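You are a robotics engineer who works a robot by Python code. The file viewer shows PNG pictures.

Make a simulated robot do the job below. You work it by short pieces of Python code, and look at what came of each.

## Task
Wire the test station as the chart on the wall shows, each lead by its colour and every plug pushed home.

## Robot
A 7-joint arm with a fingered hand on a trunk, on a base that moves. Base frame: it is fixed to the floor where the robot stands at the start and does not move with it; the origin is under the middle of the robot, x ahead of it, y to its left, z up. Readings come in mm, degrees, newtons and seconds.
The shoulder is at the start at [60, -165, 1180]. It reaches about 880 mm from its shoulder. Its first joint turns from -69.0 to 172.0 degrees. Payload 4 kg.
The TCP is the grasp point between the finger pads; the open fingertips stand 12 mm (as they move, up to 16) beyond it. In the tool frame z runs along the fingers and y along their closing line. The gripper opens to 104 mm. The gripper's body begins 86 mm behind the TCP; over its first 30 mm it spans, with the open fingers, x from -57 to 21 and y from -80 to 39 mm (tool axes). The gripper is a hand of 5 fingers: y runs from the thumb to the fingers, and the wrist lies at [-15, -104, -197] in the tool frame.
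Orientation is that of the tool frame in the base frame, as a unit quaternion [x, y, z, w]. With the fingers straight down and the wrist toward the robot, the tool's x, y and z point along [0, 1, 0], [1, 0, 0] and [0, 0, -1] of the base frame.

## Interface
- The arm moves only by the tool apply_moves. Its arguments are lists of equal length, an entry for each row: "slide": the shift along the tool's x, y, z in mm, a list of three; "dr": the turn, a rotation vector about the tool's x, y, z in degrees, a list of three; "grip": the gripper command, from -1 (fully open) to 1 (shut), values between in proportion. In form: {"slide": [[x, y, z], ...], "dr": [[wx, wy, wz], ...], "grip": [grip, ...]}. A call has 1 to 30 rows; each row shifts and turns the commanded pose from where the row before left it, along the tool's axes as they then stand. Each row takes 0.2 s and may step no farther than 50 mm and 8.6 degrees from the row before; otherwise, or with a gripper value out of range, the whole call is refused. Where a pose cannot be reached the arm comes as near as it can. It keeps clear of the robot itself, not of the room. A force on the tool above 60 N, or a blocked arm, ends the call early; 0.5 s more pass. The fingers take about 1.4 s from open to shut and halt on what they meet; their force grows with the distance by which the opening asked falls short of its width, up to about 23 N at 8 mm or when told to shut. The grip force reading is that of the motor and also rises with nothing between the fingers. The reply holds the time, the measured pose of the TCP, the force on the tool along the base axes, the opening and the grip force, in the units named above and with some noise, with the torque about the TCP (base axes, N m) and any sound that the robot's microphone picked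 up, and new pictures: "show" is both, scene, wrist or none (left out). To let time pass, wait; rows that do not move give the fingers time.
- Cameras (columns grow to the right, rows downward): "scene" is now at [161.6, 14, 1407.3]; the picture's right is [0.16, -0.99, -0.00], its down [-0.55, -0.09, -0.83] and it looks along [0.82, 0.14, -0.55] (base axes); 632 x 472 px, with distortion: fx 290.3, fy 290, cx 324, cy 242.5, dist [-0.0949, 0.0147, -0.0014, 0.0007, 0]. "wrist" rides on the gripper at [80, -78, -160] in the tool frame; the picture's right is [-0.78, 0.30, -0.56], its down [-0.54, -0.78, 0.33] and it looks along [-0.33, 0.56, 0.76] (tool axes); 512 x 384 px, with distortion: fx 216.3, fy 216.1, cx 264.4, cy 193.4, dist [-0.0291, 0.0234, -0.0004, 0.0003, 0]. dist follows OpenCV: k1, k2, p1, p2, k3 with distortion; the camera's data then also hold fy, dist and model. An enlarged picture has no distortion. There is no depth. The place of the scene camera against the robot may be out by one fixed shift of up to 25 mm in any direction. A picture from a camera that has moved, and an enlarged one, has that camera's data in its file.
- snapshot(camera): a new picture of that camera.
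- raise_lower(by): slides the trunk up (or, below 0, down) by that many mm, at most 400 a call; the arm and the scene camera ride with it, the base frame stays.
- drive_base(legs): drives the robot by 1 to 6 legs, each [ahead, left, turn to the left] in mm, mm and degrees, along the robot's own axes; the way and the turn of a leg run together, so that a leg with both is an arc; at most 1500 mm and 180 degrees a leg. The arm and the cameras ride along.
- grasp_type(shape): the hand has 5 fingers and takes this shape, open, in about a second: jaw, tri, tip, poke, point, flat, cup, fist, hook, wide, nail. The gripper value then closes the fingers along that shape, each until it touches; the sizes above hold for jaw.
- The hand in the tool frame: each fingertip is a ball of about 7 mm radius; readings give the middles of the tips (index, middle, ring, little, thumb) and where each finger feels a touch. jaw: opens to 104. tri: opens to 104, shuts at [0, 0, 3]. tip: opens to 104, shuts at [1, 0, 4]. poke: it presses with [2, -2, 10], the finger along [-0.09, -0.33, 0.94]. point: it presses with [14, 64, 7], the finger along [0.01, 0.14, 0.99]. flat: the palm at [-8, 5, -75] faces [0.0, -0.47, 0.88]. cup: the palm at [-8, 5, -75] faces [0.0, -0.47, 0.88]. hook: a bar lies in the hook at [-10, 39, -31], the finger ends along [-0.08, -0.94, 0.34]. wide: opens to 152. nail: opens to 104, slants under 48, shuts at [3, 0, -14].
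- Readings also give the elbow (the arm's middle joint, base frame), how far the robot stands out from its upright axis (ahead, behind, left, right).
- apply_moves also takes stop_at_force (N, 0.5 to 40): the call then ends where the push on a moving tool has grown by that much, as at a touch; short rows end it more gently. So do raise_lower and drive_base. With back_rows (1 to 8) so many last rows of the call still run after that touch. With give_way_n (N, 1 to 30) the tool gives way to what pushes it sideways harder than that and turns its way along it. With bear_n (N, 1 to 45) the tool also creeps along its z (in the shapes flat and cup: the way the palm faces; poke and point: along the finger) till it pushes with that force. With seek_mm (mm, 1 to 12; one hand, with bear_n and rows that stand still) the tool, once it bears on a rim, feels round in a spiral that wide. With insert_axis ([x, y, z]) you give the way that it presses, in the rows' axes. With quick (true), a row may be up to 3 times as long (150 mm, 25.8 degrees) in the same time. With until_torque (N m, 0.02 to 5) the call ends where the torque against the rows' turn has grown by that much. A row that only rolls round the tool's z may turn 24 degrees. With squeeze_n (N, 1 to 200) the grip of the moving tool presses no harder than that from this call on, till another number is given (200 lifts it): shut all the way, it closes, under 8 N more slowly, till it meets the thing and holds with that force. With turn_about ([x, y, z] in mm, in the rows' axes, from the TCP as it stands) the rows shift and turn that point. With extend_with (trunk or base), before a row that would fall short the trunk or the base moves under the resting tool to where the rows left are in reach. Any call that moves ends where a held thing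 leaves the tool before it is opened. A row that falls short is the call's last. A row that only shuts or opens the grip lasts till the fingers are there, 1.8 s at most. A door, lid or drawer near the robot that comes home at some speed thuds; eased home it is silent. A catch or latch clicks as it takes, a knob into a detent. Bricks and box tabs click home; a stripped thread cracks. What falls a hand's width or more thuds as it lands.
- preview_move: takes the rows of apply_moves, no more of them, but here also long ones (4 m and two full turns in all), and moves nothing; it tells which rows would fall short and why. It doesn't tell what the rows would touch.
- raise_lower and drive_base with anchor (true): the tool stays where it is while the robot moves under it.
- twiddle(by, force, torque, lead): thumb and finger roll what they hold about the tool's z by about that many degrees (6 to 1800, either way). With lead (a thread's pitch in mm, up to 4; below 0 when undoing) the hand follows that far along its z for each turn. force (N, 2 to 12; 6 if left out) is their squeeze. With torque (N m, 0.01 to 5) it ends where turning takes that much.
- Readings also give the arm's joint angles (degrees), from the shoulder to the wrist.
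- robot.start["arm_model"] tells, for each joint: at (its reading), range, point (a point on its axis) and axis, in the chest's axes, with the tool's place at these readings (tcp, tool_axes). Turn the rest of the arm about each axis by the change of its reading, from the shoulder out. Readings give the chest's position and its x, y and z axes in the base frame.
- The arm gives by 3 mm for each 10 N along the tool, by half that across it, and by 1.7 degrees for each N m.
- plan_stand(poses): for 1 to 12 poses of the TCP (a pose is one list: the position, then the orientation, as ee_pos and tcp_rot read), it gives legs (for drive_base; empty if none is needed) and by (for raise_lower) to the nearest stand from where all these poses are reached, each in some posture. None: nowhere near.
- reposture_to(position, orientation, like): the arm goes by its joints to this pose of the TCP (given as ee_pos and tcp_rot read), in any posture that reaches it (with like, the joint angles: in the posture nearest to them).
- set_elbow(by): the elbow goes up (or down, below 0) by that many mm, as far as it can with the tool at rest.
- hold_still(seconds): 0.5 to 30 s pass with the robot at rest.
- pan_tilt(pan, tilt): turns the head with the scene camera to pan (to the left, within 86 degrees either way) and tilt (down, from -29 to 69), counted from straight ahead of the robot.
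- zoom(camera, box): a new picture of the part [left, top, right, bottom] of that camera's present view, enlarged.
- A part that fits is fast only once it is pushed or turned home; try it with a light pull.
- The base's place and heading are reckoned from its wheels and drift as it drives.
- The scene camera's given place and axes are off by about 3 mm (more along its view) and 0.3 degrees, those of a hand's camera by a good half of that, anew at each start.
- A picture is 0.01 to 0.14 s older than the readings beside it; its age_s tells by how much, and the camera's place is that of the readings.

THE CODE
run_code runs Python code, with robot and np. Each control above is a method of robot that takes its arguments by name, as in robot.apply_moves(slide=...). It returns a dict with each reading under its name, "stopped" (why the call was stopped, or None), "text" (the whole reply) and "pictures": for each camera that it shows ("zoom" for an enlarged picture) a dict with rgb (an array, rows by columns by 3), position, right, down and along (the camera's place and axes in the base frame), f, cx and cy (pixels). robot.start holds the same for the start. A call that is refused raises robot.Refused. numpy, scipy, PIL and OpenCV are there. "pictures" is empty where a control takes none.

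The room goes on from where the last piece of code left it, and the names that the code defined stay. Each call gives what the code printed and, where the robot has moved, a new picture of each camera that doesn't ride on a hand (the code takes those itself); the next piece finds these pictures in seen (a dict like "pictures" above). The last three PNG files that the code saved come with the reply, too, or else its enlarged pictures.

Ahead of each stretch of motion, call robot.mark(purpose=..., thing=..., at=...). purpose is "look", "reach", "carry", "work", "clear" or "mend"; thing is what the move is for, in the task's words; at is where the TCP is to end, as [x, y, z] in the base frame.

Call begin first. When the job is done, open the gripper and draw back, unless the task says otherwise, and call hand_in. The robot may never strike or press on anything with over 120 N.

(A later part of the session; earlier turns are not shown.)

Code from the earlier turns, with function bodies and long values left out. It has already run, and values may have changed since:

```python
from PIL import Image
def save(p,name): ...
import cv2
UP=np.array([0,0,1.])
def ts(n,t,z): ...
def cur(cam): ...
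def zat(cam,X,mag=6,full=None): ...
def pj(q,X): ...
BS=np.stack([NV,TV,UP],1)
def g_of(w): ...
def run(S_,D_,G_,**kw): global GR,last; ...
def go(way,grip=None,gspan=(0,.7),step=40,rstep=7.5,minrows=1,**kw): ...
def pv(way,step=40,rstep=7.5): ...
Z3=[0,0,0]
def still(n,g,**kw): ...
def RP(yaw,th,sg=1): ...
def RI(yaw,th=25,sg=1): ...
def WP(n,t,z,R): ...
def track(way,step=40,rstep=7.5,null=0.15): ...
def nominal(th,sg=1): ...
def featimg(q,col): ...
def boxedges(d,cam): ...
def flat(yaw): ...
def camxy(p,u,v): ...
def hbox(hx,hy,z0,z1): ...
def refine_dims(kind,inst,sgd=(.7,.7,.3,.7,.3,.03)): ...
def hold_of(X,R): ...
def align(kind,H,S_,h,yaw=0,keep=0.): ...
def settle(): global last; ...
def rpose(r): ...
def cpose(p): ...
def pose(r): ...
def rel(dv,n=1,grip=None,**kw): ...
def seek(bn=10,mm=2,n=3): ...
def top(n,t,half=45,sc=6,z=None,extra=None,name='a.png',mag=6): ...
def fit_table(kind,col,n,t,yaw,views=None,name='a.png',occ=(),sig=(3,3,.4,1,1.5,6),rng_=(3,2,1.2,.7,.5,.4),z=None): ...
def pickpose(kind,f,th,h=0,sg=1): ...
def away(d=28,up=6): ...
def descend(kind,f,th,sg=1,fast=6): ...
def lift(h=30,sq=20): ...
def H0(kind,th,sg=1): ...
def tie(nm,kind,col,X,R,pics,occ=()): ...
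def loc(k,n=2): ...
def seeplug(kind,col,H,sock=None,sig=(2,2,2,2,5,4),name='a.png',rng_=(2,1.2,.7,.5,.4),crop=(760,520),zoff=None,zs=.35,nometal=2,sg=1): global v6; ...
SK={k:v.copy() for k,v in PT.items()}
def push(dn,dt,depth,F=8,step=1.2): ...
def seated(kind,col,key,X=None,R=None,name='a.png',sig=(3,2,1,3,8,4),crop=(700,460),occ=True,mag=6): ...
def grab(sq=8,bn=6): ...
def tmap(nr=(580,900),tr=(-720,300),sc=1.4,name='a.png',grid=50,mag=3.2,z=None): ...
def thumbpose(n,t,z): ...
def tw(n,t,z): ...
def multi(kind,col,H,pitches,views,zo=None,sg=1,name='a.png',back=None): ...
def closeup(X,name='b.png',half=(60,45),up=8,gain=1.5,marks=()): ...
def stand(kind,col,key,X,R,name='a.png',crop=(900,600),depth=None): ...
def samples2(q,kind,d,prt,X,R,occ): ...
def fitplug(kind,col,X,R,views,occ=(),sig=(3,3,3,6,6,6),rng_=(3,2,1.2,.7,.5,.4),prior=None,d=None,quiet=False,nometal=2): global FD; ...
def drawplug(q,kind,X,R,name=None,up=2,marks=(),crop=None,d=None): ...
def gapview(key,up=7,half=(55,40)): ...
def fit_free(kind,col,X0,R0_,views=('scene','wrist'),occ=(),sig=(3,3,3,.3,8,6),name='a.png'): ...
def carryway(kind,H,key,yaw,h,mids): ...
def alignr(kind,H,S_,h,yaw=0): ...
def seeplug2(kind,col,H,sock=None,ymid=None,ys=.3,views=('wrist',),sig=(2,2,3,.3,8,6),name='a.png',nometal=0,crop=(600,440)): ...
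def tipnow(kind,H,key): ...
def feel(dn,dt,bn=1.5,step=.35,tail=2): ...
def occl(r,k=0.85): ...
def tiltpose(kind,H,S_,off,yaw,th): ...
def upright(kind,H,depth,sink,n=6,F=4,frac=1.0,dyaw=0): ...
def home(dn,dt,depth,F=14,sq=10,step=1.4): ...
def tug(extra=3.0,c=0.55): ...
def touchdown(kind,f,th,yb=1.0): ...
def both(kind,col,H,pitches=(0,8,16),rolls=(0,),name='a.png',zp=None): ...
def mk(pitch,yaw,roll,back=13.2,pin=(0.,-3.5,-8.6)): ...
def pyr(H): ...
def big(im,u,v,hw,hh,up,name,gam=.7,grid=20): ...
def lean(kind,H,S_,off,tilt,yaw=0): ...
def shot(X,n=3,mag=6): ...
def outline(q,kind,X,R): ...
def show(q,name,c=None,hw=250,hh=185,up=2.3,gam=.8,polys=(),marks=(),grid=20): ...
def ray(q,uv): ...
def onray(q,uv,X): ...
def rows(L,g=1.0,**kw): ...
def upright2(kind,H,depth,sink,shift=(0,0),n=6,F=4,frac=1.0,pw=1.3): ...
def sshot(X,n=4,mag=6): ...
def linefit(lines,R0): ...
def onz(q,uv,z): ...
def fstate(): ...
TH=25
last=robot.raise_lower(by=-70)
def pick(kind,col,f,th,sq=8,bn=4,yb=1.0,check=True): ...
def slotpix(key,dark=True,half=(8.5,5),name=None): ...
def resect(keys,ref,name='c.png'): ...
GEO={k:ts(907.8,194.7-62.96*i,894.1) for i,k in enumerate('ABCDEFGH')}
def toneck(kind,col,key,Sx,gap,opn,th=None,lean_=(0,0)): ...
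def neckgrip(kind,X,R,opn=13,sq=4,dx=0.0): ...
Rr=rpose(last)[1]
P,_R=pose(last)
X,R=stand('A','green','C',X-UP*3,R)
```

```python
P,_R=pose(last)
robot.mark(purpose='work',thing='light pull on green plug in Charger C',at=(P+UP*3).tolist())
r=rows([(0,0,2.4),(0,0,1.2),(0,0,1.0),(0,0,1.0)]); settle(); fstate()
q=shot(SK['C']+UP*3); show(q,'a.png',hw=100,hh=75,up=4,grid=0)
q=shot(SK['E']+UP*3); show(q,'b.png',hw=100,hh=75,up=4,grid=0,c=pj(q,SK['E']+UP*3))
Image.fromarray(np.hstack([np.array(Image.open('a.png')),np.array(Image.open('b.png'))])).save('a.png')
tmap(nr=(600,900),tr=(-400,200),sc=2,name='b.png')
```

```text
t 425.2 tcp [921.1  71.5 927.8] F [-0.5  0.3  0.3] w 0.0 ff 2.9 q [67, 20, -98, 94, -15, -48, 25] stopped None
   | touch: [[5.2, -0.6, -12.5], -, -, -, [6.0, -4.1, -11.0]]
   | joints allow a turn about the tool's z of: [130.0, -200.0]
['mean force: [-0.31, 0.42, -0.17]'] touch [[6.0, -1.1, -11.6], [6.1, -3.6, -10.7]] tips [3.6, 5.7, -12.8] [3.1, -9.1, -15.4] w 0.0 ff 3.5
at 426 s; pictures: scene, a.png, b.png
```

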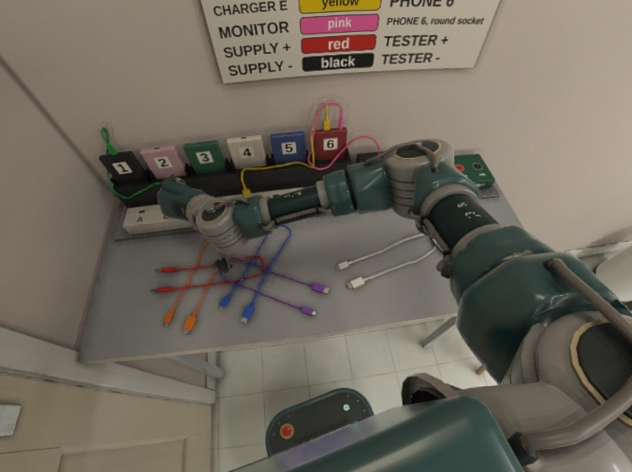

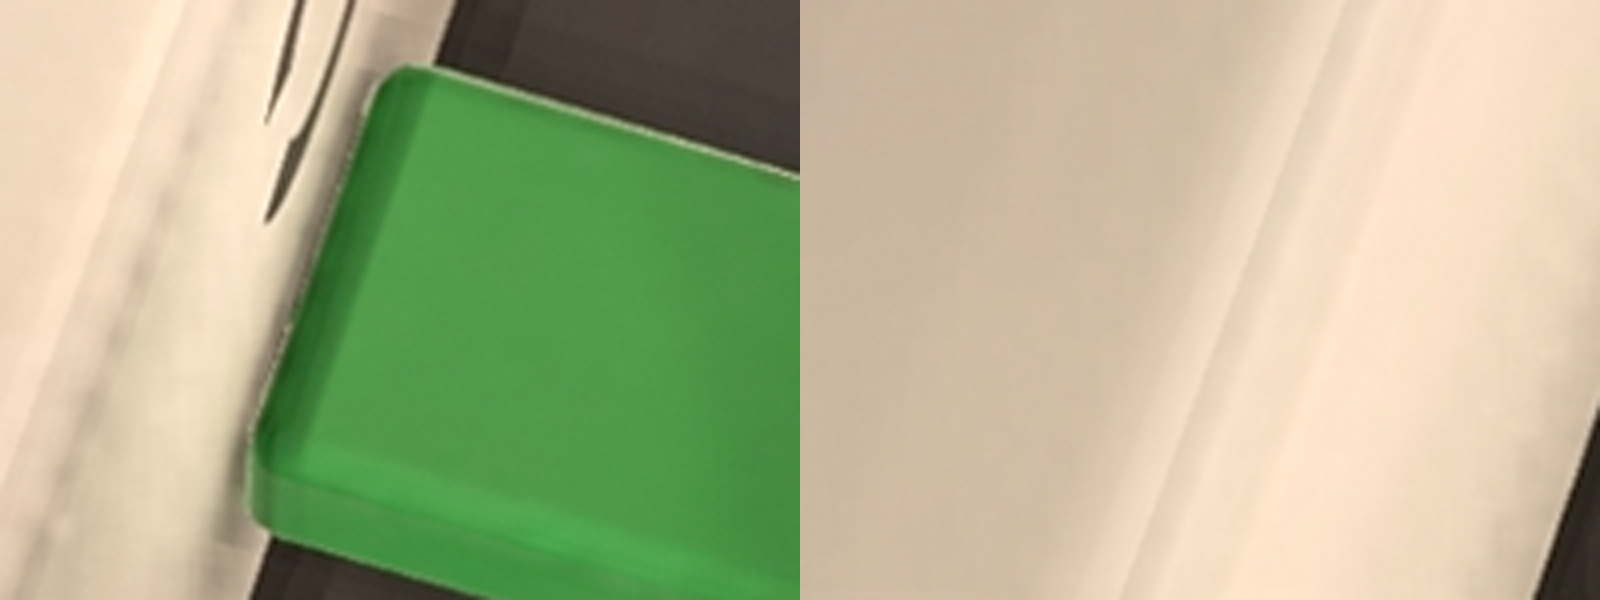

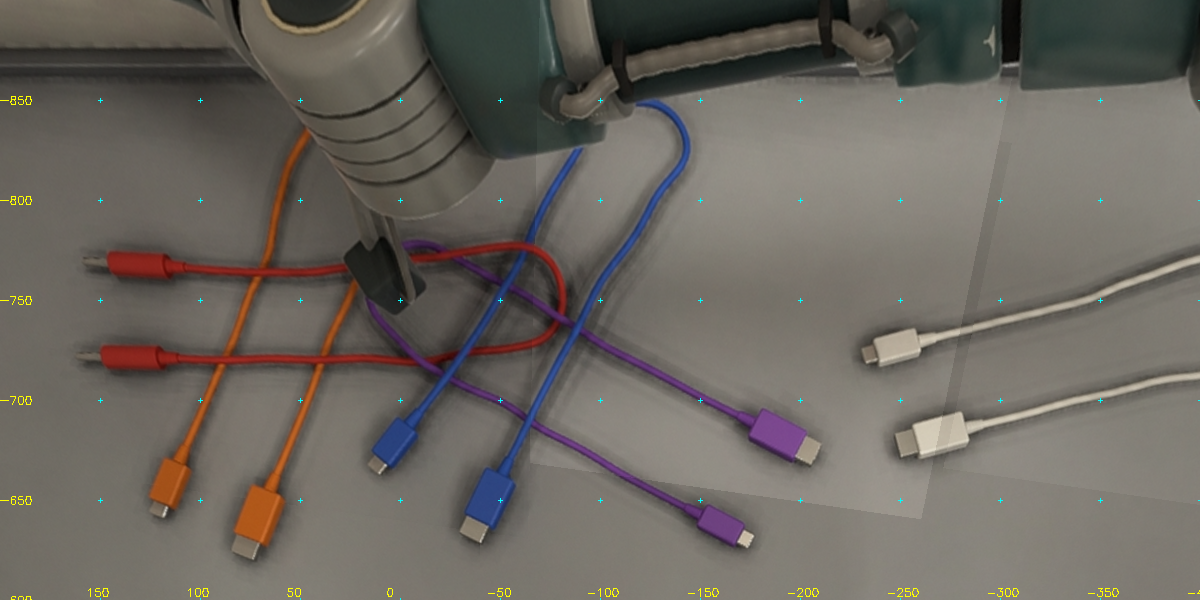

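```python
f=fit_table('A','blue',640,-40,155,name='b.png')
w3=pickpose('A',f,TH,38)
way=[away(30,8),WP(820,35,965,RI(-5,55)),WP(700,-35,940,RP(165,10)),w3]
track(way+[pickpose('A',f,TH,-4)]); pv(way+[pickpose('A',f,TH,-4)])
```

```text
fit d [ 1.3  0.2 -0.1 -0.8  2.4 -1.7] n 184 med 0.36 px
blue A [638.7 -39.6 855. ] yaw 153.3 pitch -2.3 roll -0.8
0 [922.  72. 929.] [ 65.  20. -95.  93. -15. -47.  22.] e0 0 wr [ 747.  -39. 1013.] el [ 723. -350. 1090.]
3 [860.  57. 949.] [ 65.  23. -89. 107.   7. -57.  11.] e0 0 wr [ 710.  -48. 1077.] el [ 723. -367. 1096.]
6 [813.  26. 954.] [ 67.  27. -81. 112.  37. -62.   8.] e0 0 wr [ 722.  -71. 1134.] el [ 725. -390. 1113.]
9 [743. -14. 940.] [ 62.  35. -76. 118.  56. -62.  13.] e0 0 wr [ 720. -119. 1136.] el [ 704. -437. 1100.]
12 [671. -40. 910.] [ 51.  42. -73. 123.  64. -55.  22.] e0 0 wr [ 702. -164. 1094.] el [ 665. -482. 1071.]
15 [651. -43. 840.] [ 40.  43. -73. 118.  61. -46.  22.] e0 0 wr [ 690. -180. 1013.] el [ 628. -494. 1035.]
15 rows: every row is in reach
fingertips at the last pose, as now bent (base frame): [[641.0, 144.0, 855.0], [667.0, 130.0, 888.0], [685.0, 124.0, 887.0], [698.0, 121.0, 887.0], [640.0, 129.0, 856.0]]
at 426 s; pictures: scene, b.png
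```

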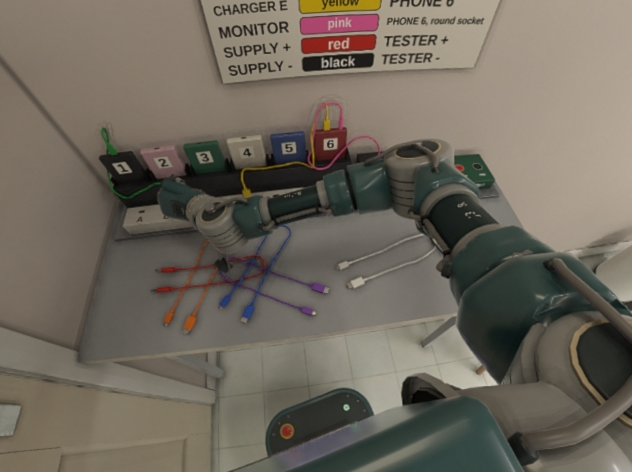

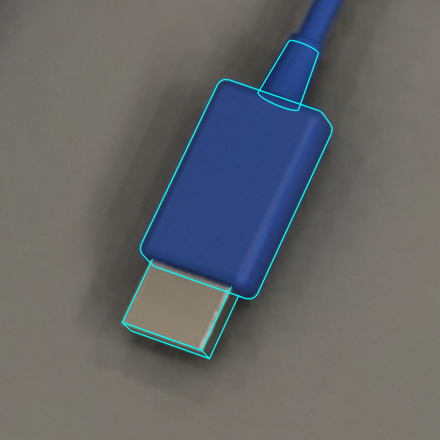

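```python
TH=27
w3=pickpose('A',f,TH,38); way[-1]=w3
robot.mark(purpose='clear',thing='green plug in Charger C',at=way[0][0].tolist())
r=still(1,g_of(18))
robot.mark(purpose='reach',thing='big plug of the blue lead',at=pickpose('A',f,TH,0)[0].tolist())
r=go(way,grip=g_of(24.5)); settle()
f2=fit_table('A','blue',*f,views=['wrist'],occ=occl(last))
p=zat('scene',ts(930,60,950),2.2); Image.fromarray(cv2.resize(np.asarray(p['rgb']),None,fx=1.6,fy=1.6,interpolation=cv2.INTER_CUBIC)).save('b.png')
```

```text
t 427.2 tcp [920.9  70.8 928.3] F [0.6 0.5 0.1] w 17.7 ff 0.0 q [66, 20, -98, 94, -15, -48, 25] stopped None
   | mean force: [-0.15, -0.15, -1.02]
   | joints allow a turn about the tool's z of: [130.0, -200.0]
t 430.4 tcp [651.7 -41.3 882.8] F [-0.2  0.1  0.5] w 24.1 ff 0.1 q [58, 46, -89, 121, 66, -39, 32] stopped None
   | joints allow a turn about the tool's z of: [140.0, -190.0]
   rows 14 err [1.2 1.8 0.2] [-0.   0.1  0.1]
fit d [-0.2 -0.7 -0.2 -0.8  0.5  0.4] n 101 med 0.45 px
blue A [639.2 -39.1 854.9] yaw 153.6 pitch -0.6 roll -0.8
at 431 s; pictures: scene, a.png, b.png
```

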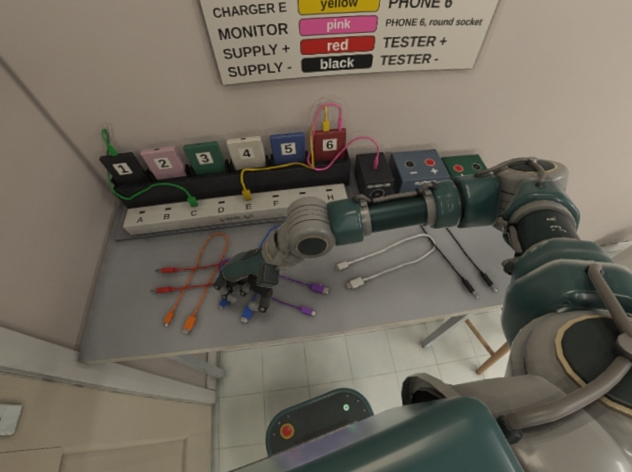

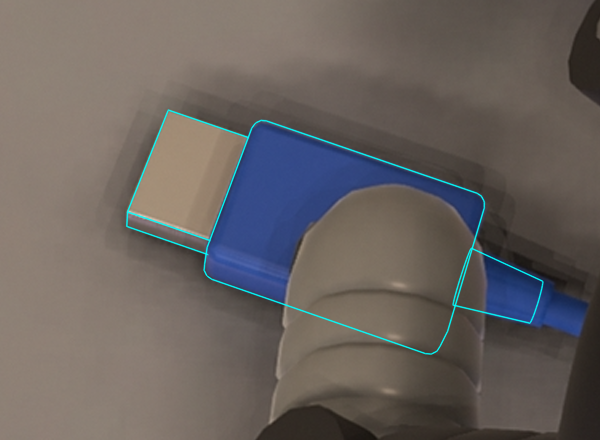

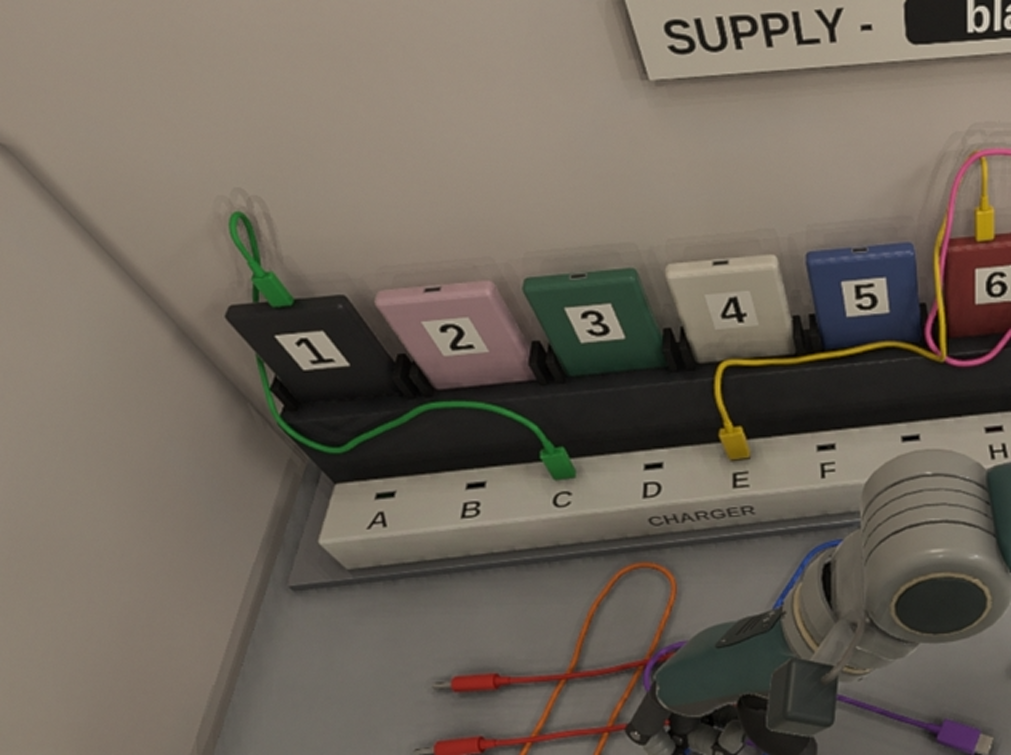

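```python
ok=pick('A','blue',f2,TH,sq=9,bn=5)
H=seeplug2('A','blue',H0('A',TH),ys=0,sig=(2,2,1,2,3,4),name='b.png'); print(pyr(H))
P,Rh=pose(last)
way=[(P+UP*45+BS@np.array([6,-5,0.]),Rh),WP(715,-120,1060,RP(150,TH)),WP(775,-220,1215,RP(160,TH)),WP(770,-290,1300,RP(175,TH))]
wayb=[WP(690,-330,1325,RP(190,TH)),WP(585,-340,1320,RP(195,TH))]
wayc=[WP(592,-338,1290,RP(195,TH)),WP(660,-318,1215,RI(14,108)),WP(770,-285,1090,RI(20,75)),WP(860,-258,985,RI(12,45)),lean('A',H,SK['H'],(0,0,16),6)]
track(way+wayb+wayc,step=40); pv(way+wayb+wayc,step=40)
```

```text
t 432.1 tcp [650.3 -44.5 849.8] F [ 0.7  0.1 -0.1] w 24.1 ff 0.1 q [56, 45, -91, 118, 65, -36, 29] stopped None
   | joints allow a turn about the tool's z of: [140.0, -10.0]
   rows 3 err [-1.2 -2.9 -0.8] [-0.1  0.1  0.2]
t 433.9 tcp [650.4 -42.4 843.7] F [ 0.  -0.3  1.1] w 24.2 ff 0.1 q [55, 45, -91, 117, 65, -35, 28] stopped stopped in row 6: the force on the tool changed by as much as was asked; the commanded pose now lies on the row's line, as far along as the tool got
   | touch: [-, -, -, -, [-1.9, -22.7, -7.1]]
   | joints allow a turn about the tool's z of: [140.0, -10.0]
   | stopped in row 6: the force on the tool changed by as much as was asked; the commanded pose now lies on the row's line, as far along as the tool got
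touch after descent [None, None, None, None, [-1.9, -22.7, -7.1]] pin z [653.5 -46.3 857.7]
t 435.8 tcp [650.9 -43.1 843.6] F [-0.8 -0.1  7.5] w 10.4 ff 8.6 q [55, 45, -91, 117, 65, -35, 28] stopped None
   | mean force: [-0.51, -0.55, 6.17]
   | touch: [[0.1, 8.9, -9.6], -, -, -, [0.7, -9.8, -12.4]]
   | joints allow a turn about the tool's z of: [140.0, -10.0]
[[3.2, 12.1, -12.9], [-7.8, -4.1, -56.9], [-25.6, -6.7, -63.4], [-36.6, -6.7, -68.5], [2.9, -15.2, -14.3]]
['mean force: [-0.58, -0.56, 6.58]'] touch [[0.0, 8.3, -8.7], [0.9, -9.9, -12.2]] tips [3.2, 12.1, -12.9] [2.9, -15.2, -14.3] w 10.3 ff 9.2
fit d [ 0.6 -1.1 -1.1  0.7 -1.   0. ] n 126 med 0.34 px
in tool [16.5 -3.9 -4.4] at pinch [  0.4  -3.9 -12.9] axis [50.6  0.  26.9] tip in tool [24.3 -3.9 -0.3] | tip [629.8 -37.2 854.9] axis n,t deg [-51.5  25.2] 
[28.   0.   0.7]
0 [651. -43. 844.] [ 53.  45. -89. 116.  66. -36.  26.] e0 0 wr [ 698. -182. 1012.] el [ 662. -494. 1081.]
3 [669. -61. 936.] [ 59.  50. -80. 124.  76. -46.  27.] e0 0 wr [ 713. -201. 1105.] el [ 663. -518. 1116.]
6 [ 708. -110. 1035.] [ 67.  59. -69. 125.  95. -55.  21.] e0 0 wr [ 746. -252. 1204.] el [ 647. -555. 1164.]
9 [ 750. -166. 1129.] [ 74.  62. -58. 114. 114. -71.   7.] e0 0 wr [ 800. -304. 1297.] el [ 644. -564. 1194.]
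12 [ 772. -230. 1220.] [ 83.  60. -52. 100. 126. -91.  -3.] e0 0 wr [ 840. -359. 1389.] el [ 653. -559. 1221.]
15 [ 752. -303. 1296.] [  95.   59.  -55.   87.  139. -111.  -14.] e0 0 wr [ 854. -409. 1465.] el [ 655. -555. 1261.]
18 [ 627. -336. 1310.] [ 105.   72.  -61.  106.  157. -110.  -14.] e0 0 wr [ 750. -417. 1479.] el [ 592. -603. 1272.]
21 [ 599. -334. 1255.] [  98.   80.  -60.  118.  155. -105.  -21.] e0 0 wr [ 719. -410. 1428.] el [ 557. -624. 1253.]
24 [ 681. -309. 1175.] [ 89.  78. -64. 117. 137. -94. -40.] e0 0 wr [ 761. -397. 1365.] el [ 568. -620. 1239.]
27 [ 757. -286. 1095.] [ 78.  79. -66. 118. 121. -75. -62.] e0 0 wr [ 774. -392. 1292.] el [ 562. -623. 1224.]
30 [ 826. -266. 1023.] [ 65.  80. -69. 120. 105. -47. -73.] e0 0 wr [ 769. -389. 1201.] el [ 553. -626. 1207.]
33 [ 893. -248.  956.] [ 52.  74. -72. 117.  65. -19. -54.] e0 0 wr [ 766. -369. 1096.] el [ 570. -612. 1169.]
35 [ 921. -242.  930.] [ 37.  67. -60. 113.  31. -20. -30.] e0 0 wr [ 768. -348. 1053.] el [ 574. -595. 1120.]
30 rows: every row is in reach
fingertips at the last pose, as now bent (base frame): [[937.0, 32.0, 934.0], [912.0, 9.0, 969.0], [916.0, 8.0, 987.0], [918.0, 7.0, 1000.0], [943.0, 5.0, 936.0]]
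at 436 s; pictures: scene, b.png
```

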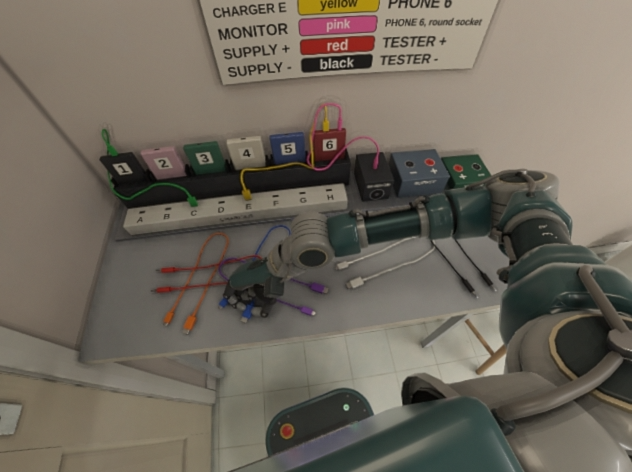

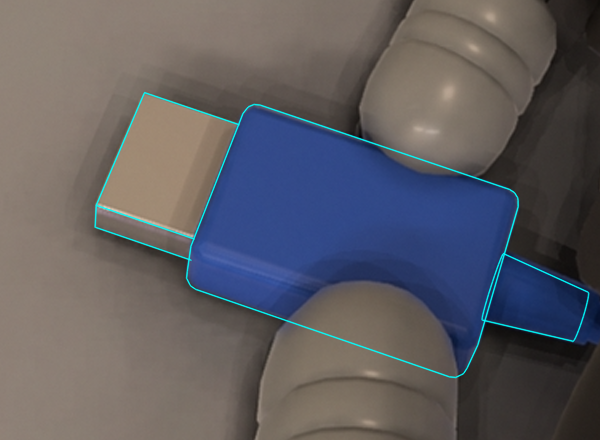

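```python
robot.mark(purpose='carry',thing='blue lead out of the tangle, big plug to Charger H',at=(SK['H']+UP*25).tolist())
r=go(way[:3],step=30,squeeze_n=10); fstate()
def sview(n,t,z,mag=2.5,name='a.png'):
    p=zat('scene',ts(n,t,z),mag); Image.fromarray(cv2.resize(np.asarray(p['rgb']),None,fx=1.6,fy=1.6,interpolation=cv2.INTER_CUBIC)).save(name)
sview(770,-80,880)
```

```text
t 439.6 tcp [ 771.2 -215.1 1200.8] F [-0.2 -0.9  0.2] w 10.7 ff 4.1 q [88, 63, -62, 104, 126, -82, -2] stopped None
   | touch: [[2.1, 7.1, -11.8], -, -, -, [2.8, -8.6, -14.4]]
   | joints allow a turn about the tool's z of: [180.0, -80.0]
   rows 14 err [-0.3  1.3 -0.3] [ 0.  -0.  -0.3]
[] touch [[2.1, 7.1, -11.8], [2.8, -8.6, -14.4]] tips [4.2, 12.1, -13.1] [2.9, -15.2, -14.3] w 10.7 ff 4.1
at 440 s; pictures: scene, a.png
```

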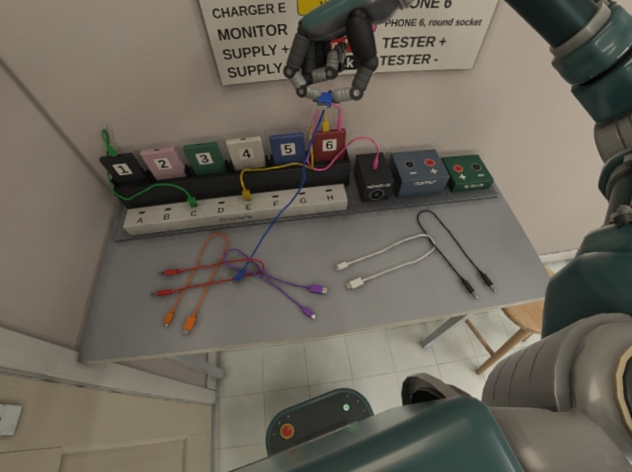

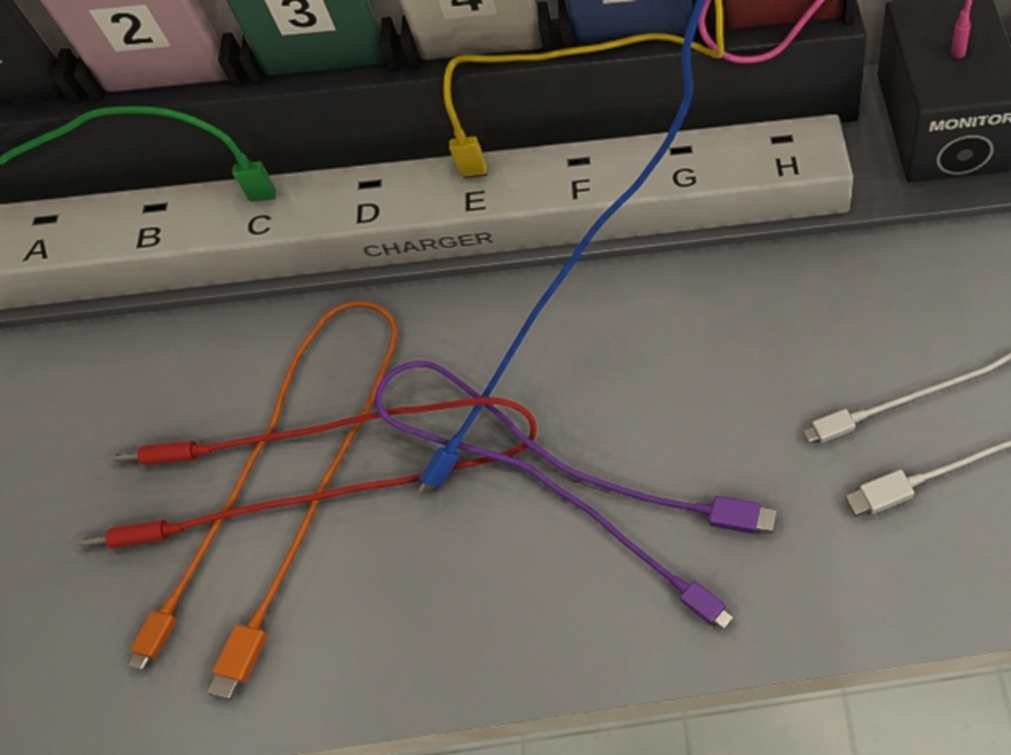

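```python
r=go([WP(785,-225,1275,RP(165,TH)),WP(785,-250,1315,RP(172,TH))],step=14,squeeze_n=9); fstate()
sview(790,-120,900)
```

```text
t 442.5 tcp [ 780.5 -248.2 1301. ] F [-0.7  0.1 -0.6] w 10.7 ff 4.3 q [99, 54, -60, 86, 135, -102, -8] stopped None
   | touch: [[2.6, 7.1, -12.4], -, -, -, [2.9, -8.8, -14.7]]
   | joints allow a turn about the tool's z of: [150.0, -40.0]
   rows 8 err [-0.3 -1.2 -0. ] [-0.1 -0.   0. ]
[] touch [[2.6, 7.1, -12.4], [2.9, -8.8, -14.7]] tips [4.2, 12.1, -13.1] [2.9, -15.2, -14.3] w 10.7 ff 4.3
at 443 s; pictures: scene, a.png
```

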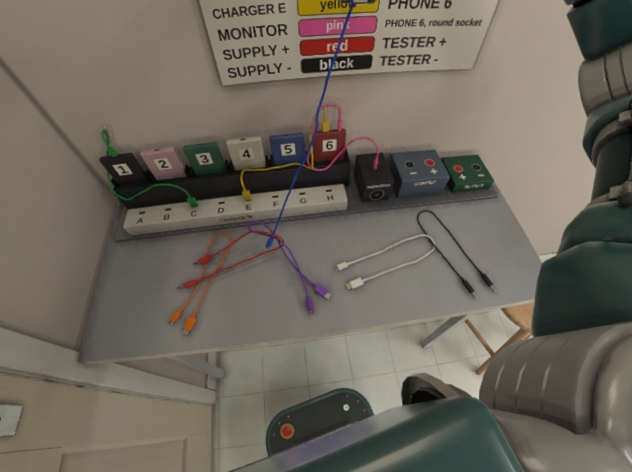

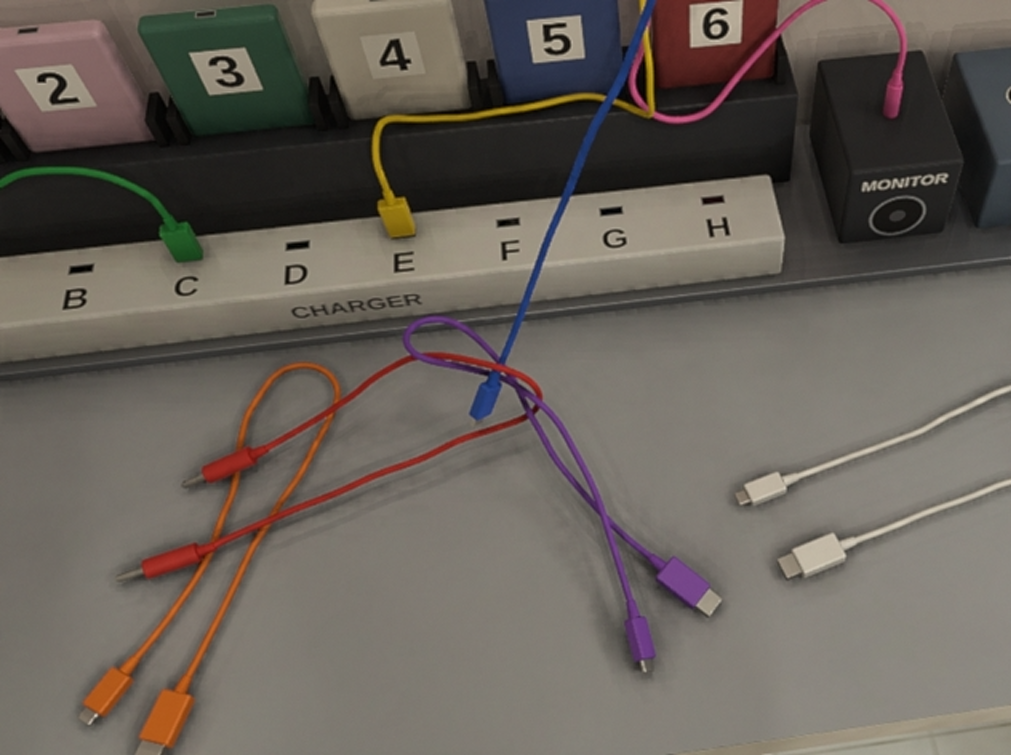

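```python
last=robot.hold_still(seconds=1.0)
qs=sshot(ts(785,-105,900),n=3); show(qs,'a.png',hw=300,hh=220,up=2,grid=0)
q=shot(ts(785,-105,900),n=3); show(q,'b.png',up=2.3,grid=0)
save(cur('wrist'),'c.png')
```

```text
at 447 s; pictures: scene, a.png, b.png, c.png
```

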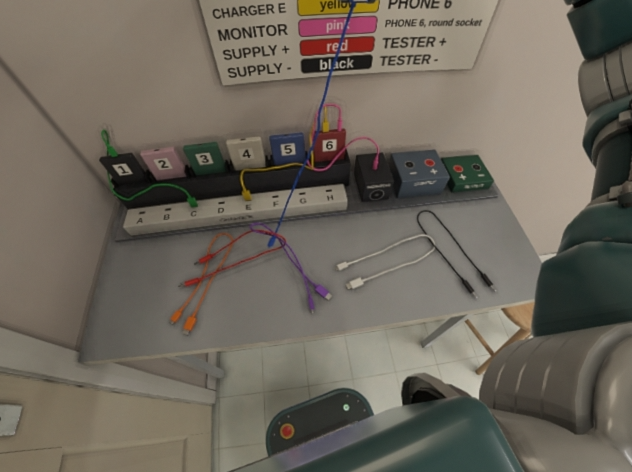

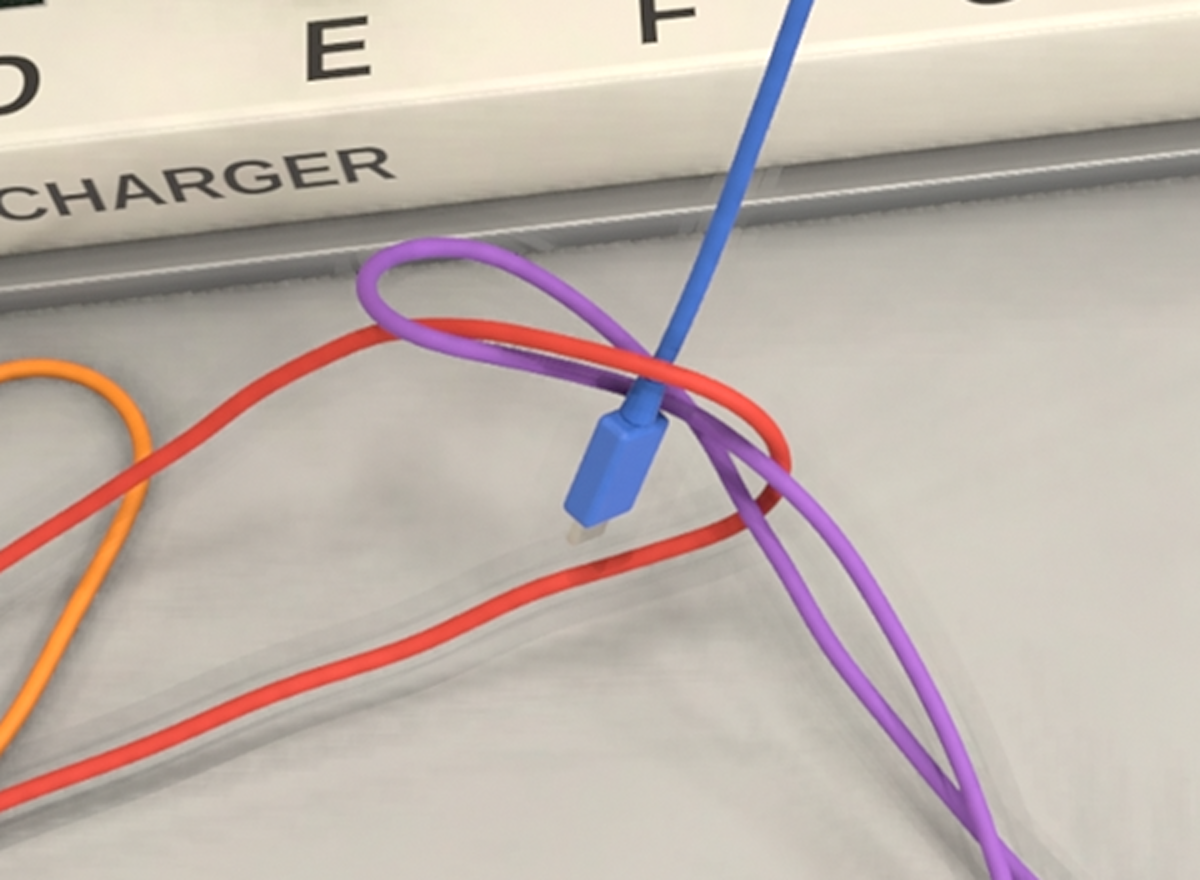

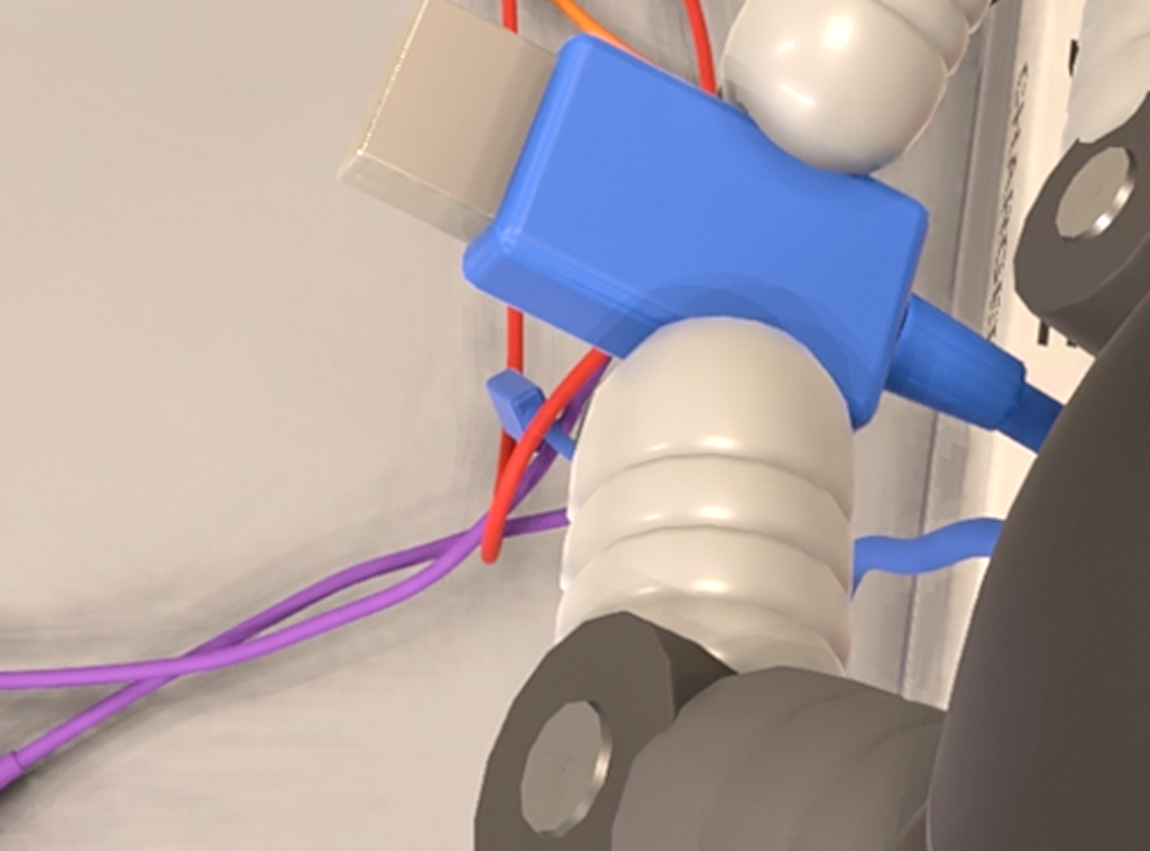

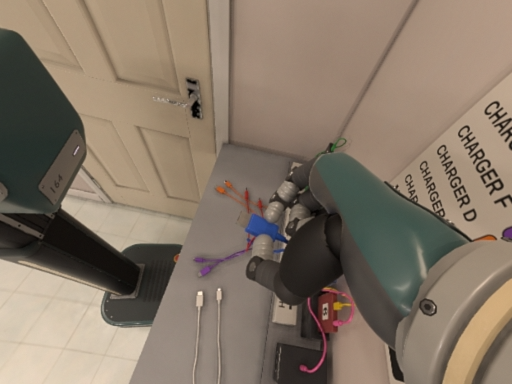

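```python
H=seeplug2('A','blue',mk(15,0,0,back=18,pin=(0.5,-3.6,-12)),ys=0,sig=(1,.4,1,3,8,2),name='b.png'); print(pyr(H))
th=max(pyr(H)[0]+6,29)
way=[WP(765,-205,1235,RP(170,TH)),WP(775,-200,1140,RI(0,105)),WP(820,-225,1045,RI(12,70)),WP(875,-245,975,RI(10,42)),lean('A',H,SK['H'],(0,0,16),th-pyr(H)[0])]
track(way,step=30); pv(way,step=30)
```

```text
fit d [0.6 0.9 0.1 3.6 3.8 0.4] n 135 med 0.48 px
in tool [18.4 -2.7 -7.1] at pinch [  2.4  -2.8 -10.2] axis [56.2  0.5 11.2] tip in tool [27.1 -2.6 -5.3] | tip [ 758.6 -247.9 1318.2] axis n,t deg [-54.5   8.2] 
[11.2  0.5  3.6]
0 [ 780. -248. 1301.] [  99.   54.  -61.   85.  135. -103.   -9.] e0 0 wr [ 868. -366. 1470.] el [ 674. -532. 1276.]
3 [ 761. -204. 1232.] [ 91.  57. -61.  98. 131. -90.  -6.] e0 0 wr [ 845. -325. 1401.] el [ 669. -543. 1245.]
6 [ 772. -197. 1136.] [ 81.  58. -62. 105. 121. -84. -21.] e0 0 wr [ 840. -304. 1320.] el [ 664. -548. 1209.]
9 [ 799. -210. 1069.] [ 72.  64. -62. 113. 107. -71. -40.] e0 0 wr [ 810. -317. 1265.] el [ 634. -574. 1190.]
12 [ 843. -227. 1012.] [ 59.  71. -62. 118.  93. -50. -58.] e0 0 wr [ 784. -345. 1193.] el [ 593. -601. 1176.]
15 [ 898. -243.  956.] [ 44.  73. -64. 116.  64. -19. -57.] e0 0 wr [ 768. -366. 1089.] el [ 569. -610. 1154.]
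17 [ 925. -243.  932.] [ 28.  66. -51. 112.  33. -15. -40.] e0 0 wr [ 767. -358. 1039.] el [ 561. -595. 1103.]
17 rows: every row is in reach
fingertips at the last pose, as now bent (base frame): [[940.0, 32.0, 934.0], [917.0, 7.0, 964.0], [918.0, 6.0, 983.0], [920.0, 4.0, 996.0], [948.0, 6.0, 935.0]]
at 447 s; pictures: scene, b.png
```

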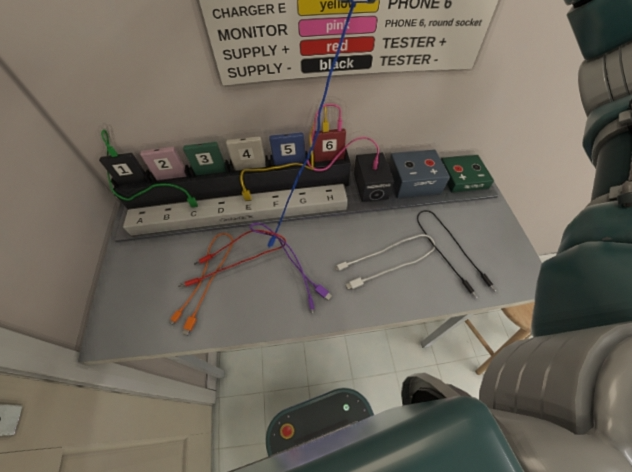

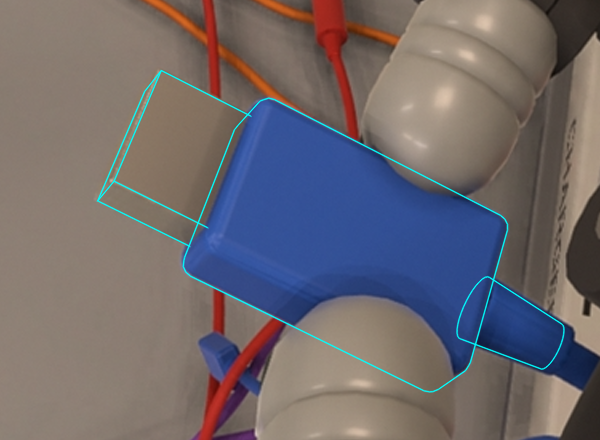

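```python
robot.mark(purpose='mend',thing='set the snagged leads back down',at=way[1][0].tolist())
r=go(way[:2],step=22); fstate()
sview(780,-80,880,3)
```

```text
t 449.5 tcp [ 773.2 -197.6 1124.3] F [-0.2  0.5 -0.1] w 10.8 ff 3.9 q [82, 58, -65, 106, 120, -82, -23] stopped None
   | touch: [[2.4, 7.7, -11.6], -, -, -, [3.1, -9.2, -14.1]]
   | joints allow a turn about the tool's z of: [210.0, -130.0]
   rows 9 err [-0.4  0.1 -1. ] [-0.2  0.  -0.1]
[] touch [[2.4, 7.7, -11.6], [3.1, -9.2, -14.1]] tips [4.2, 12.1, -13.1] [2.9, -15.2, -14.3] w 10.8 ff 3.9
at 450 s; pictures: scene, a.png
```

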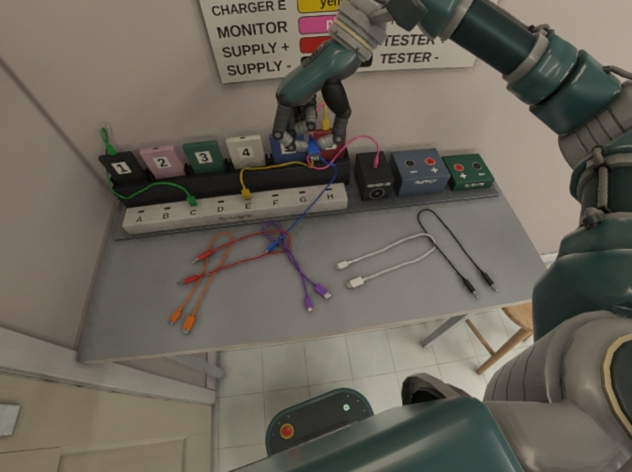

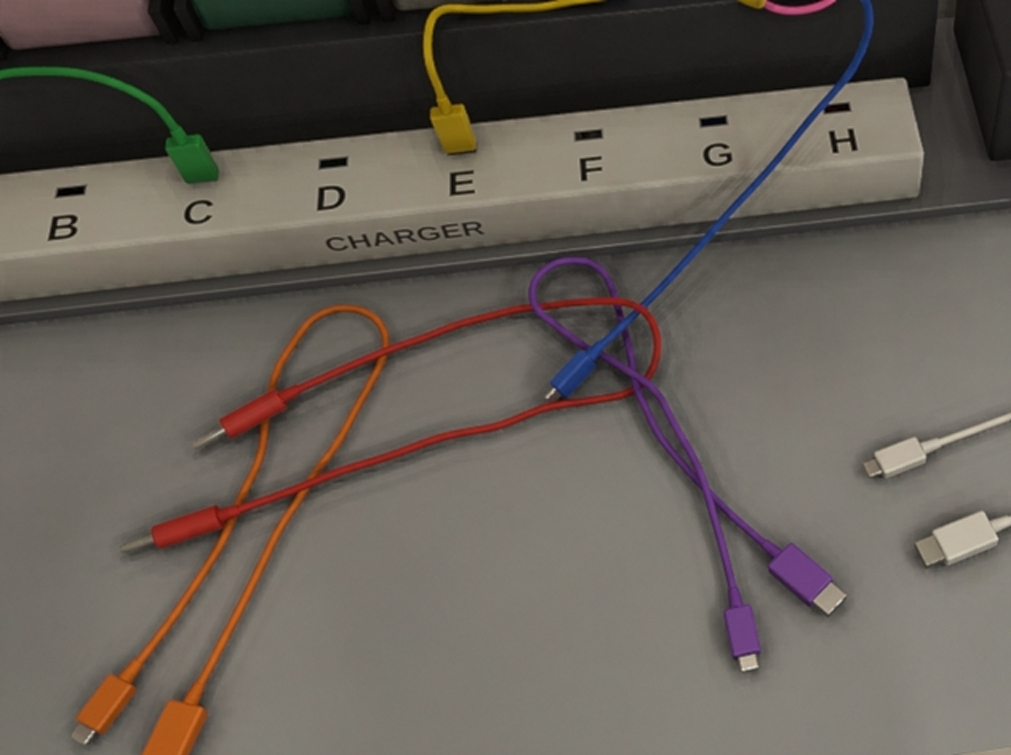

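```python
robot.mark(purpose='carry',thing='big plug of the blue lead to Charger H',at=(SK['H']+UP*25).tolist())
way=[WP(800,-240,1060,RI(22,75)),WP(860,-262,985,RI(20,45)),lean('A',H,SK['H'],(0,0,18),18)]
track(way,step=30); pv(way,step=30)
r=go(way,step=30); settle(); fstate()
H=seeplug2('A','blue',H,SK['H'],ys=0,sig=(1,.4,.8,3,8,2),name='b.png'); print(pyr(H))
P0,R0=pose(last); q=shot(SK['H']+UP*20)
show(q,'a.png',polys=outline(q,'A',P0+R0@H[0],R0@H[1]),marks=[SK['H']]); save(cur('wrist'),'c.png')
```

```text
0 [ 773. -198. 1124.] [ 81.  58. -65. 105. 120. -82. -24.] e0 0 wr [ 839. -302. 1311.] el [ 661. -548. 1209.]
3 [ 784. -221. 1085.] [ 75.  64. -62. 111. 115. -77. -44.] e0 0 wr [ 818. -326. 1280.] el [ 633. -574. 1195.]
6 [ 814. -239. 1035.] [ 64.  71. -60. 115. 108. -64. -69.] e0 0 wr [ 802. -355. 1225.] el [ 597. -598. 1181.]
9 [ 866. -255.  981.] [ 47.  76. -58. 114. 106. -35. -93.] e0 0 wr [ 786. -395. 1135.] el [ 558. -618. 1170.]
12 [ 917. -246.  939.] [ 32.  69. -54. 113.  50. -15. -53.] e0 0 wr [ 768. -368. 1055.] el [ 561. -603. 1120.]
13 [ 925. -243.  934.] [ 26.  65. -47. 112.  39. -16. -46.] e0 0 wr [ 767. -358. 1042.] el [ 556. -594. 1094.]
13 rows: every row is in reach
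fingertips at the last pose, as now bent (base frame): [[941.0, 33.0, 937.0], [917.0, 8.0, 968.0], [919.0, 6.0, 986.0], [921.0, 5.0, 999.0], [949.0, 7.0, 938.0]]
t 453.1 tcp [ 925.2 -243.7  933.9] F [ 0.5  0.4 -0.6] w 10.2 ff 4.1 q [27, 66, -49, 113, 35, -16, -42] stopped None
   | touch: [[3.2, 6.9, -12.0], -, -, -, [3.4, -9.2, -14.3]]
   | joints allow a turn about the tool's z of: [90.0, -220.0]
   rows 13 err [-0.2 -1.1  0.3] [-0.1  0.1  0. ]
['mean force: [0.05, -0.11, -0.22]'] touch [[2.8, 6.9, -13.0], [3.8, -8.6, -13.7]] tips [2.7, 11.9, -13.3] [2.9, -15.2, -14.3] w 10.2 ff 3.7
fit d [-0.2 -0.8  1.1 -3.6 -9.   0.3] n 125 med 0.34 px
in tool [18.  -3.5 -6. ] at pinch [  3.3  -3.7 -11.4] axis [53.8  0.5 19.8] tip in tool [26.3 -3.4 -3. ] | tip [ 910.1 -248.   912.2] axis n,t deg [-9.1  0.4] ('tip-socket', array([ 2.3, -2. , 17.8]))
[20.2  0.5  0. ]
at 454 s; pictures: scene, b.png, a.png, c.png
```

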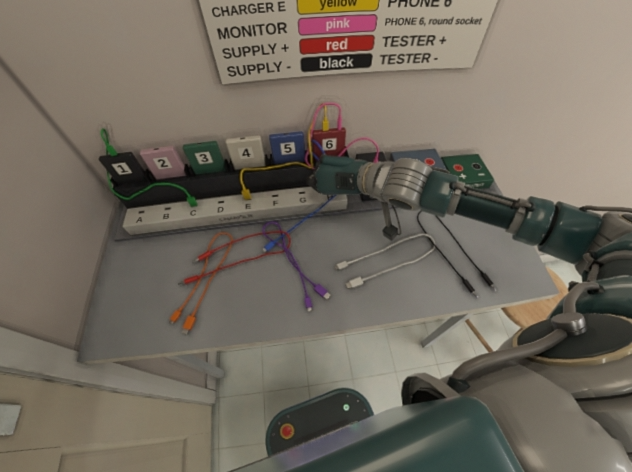

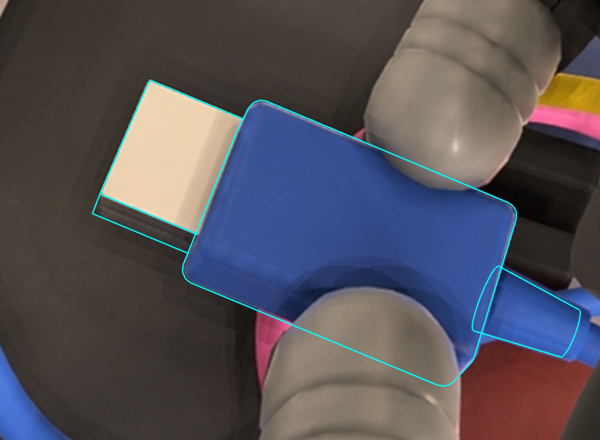

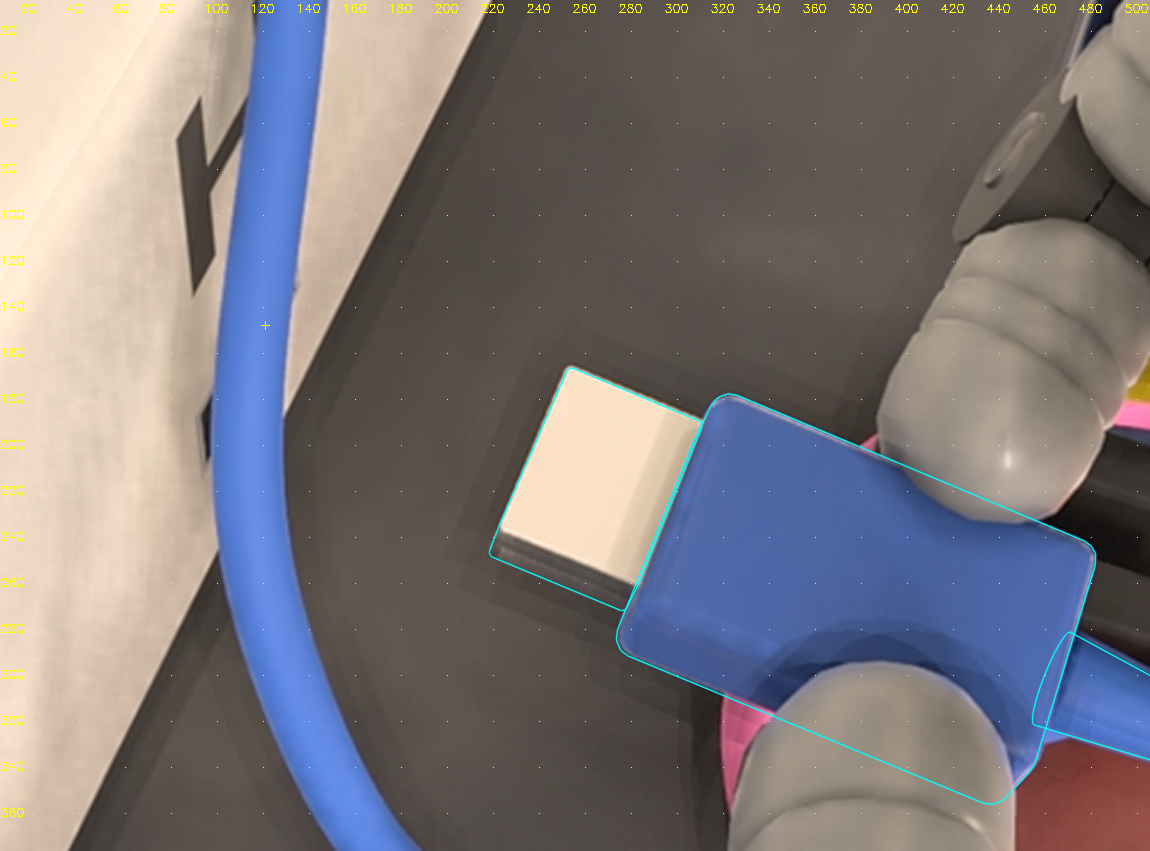

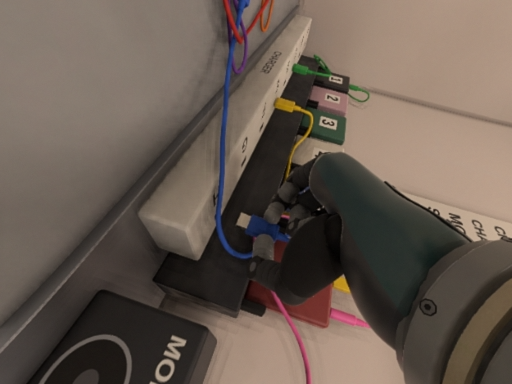

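```python
qs=sshot(GEO['D'],n=3); show(qs,'b.png',c=pj(qs,GEO['D']),hw=30,hh=20,up=14,grid=5,marks=[GEO['D']])
q=shot(SK['H'],n=3); show(q,'a.png',hw=60,hh=80,up=6,grid=10,marks=[SK['H']])
Sx=resect('FG','H')
```

```text
shift [-0.  -2.2  0.2] res [[0.02, 0.0, 0.07], [-0.02, -0.0, -0.07]]
at 454 s; pictures: b.png, a.png, c.png
```

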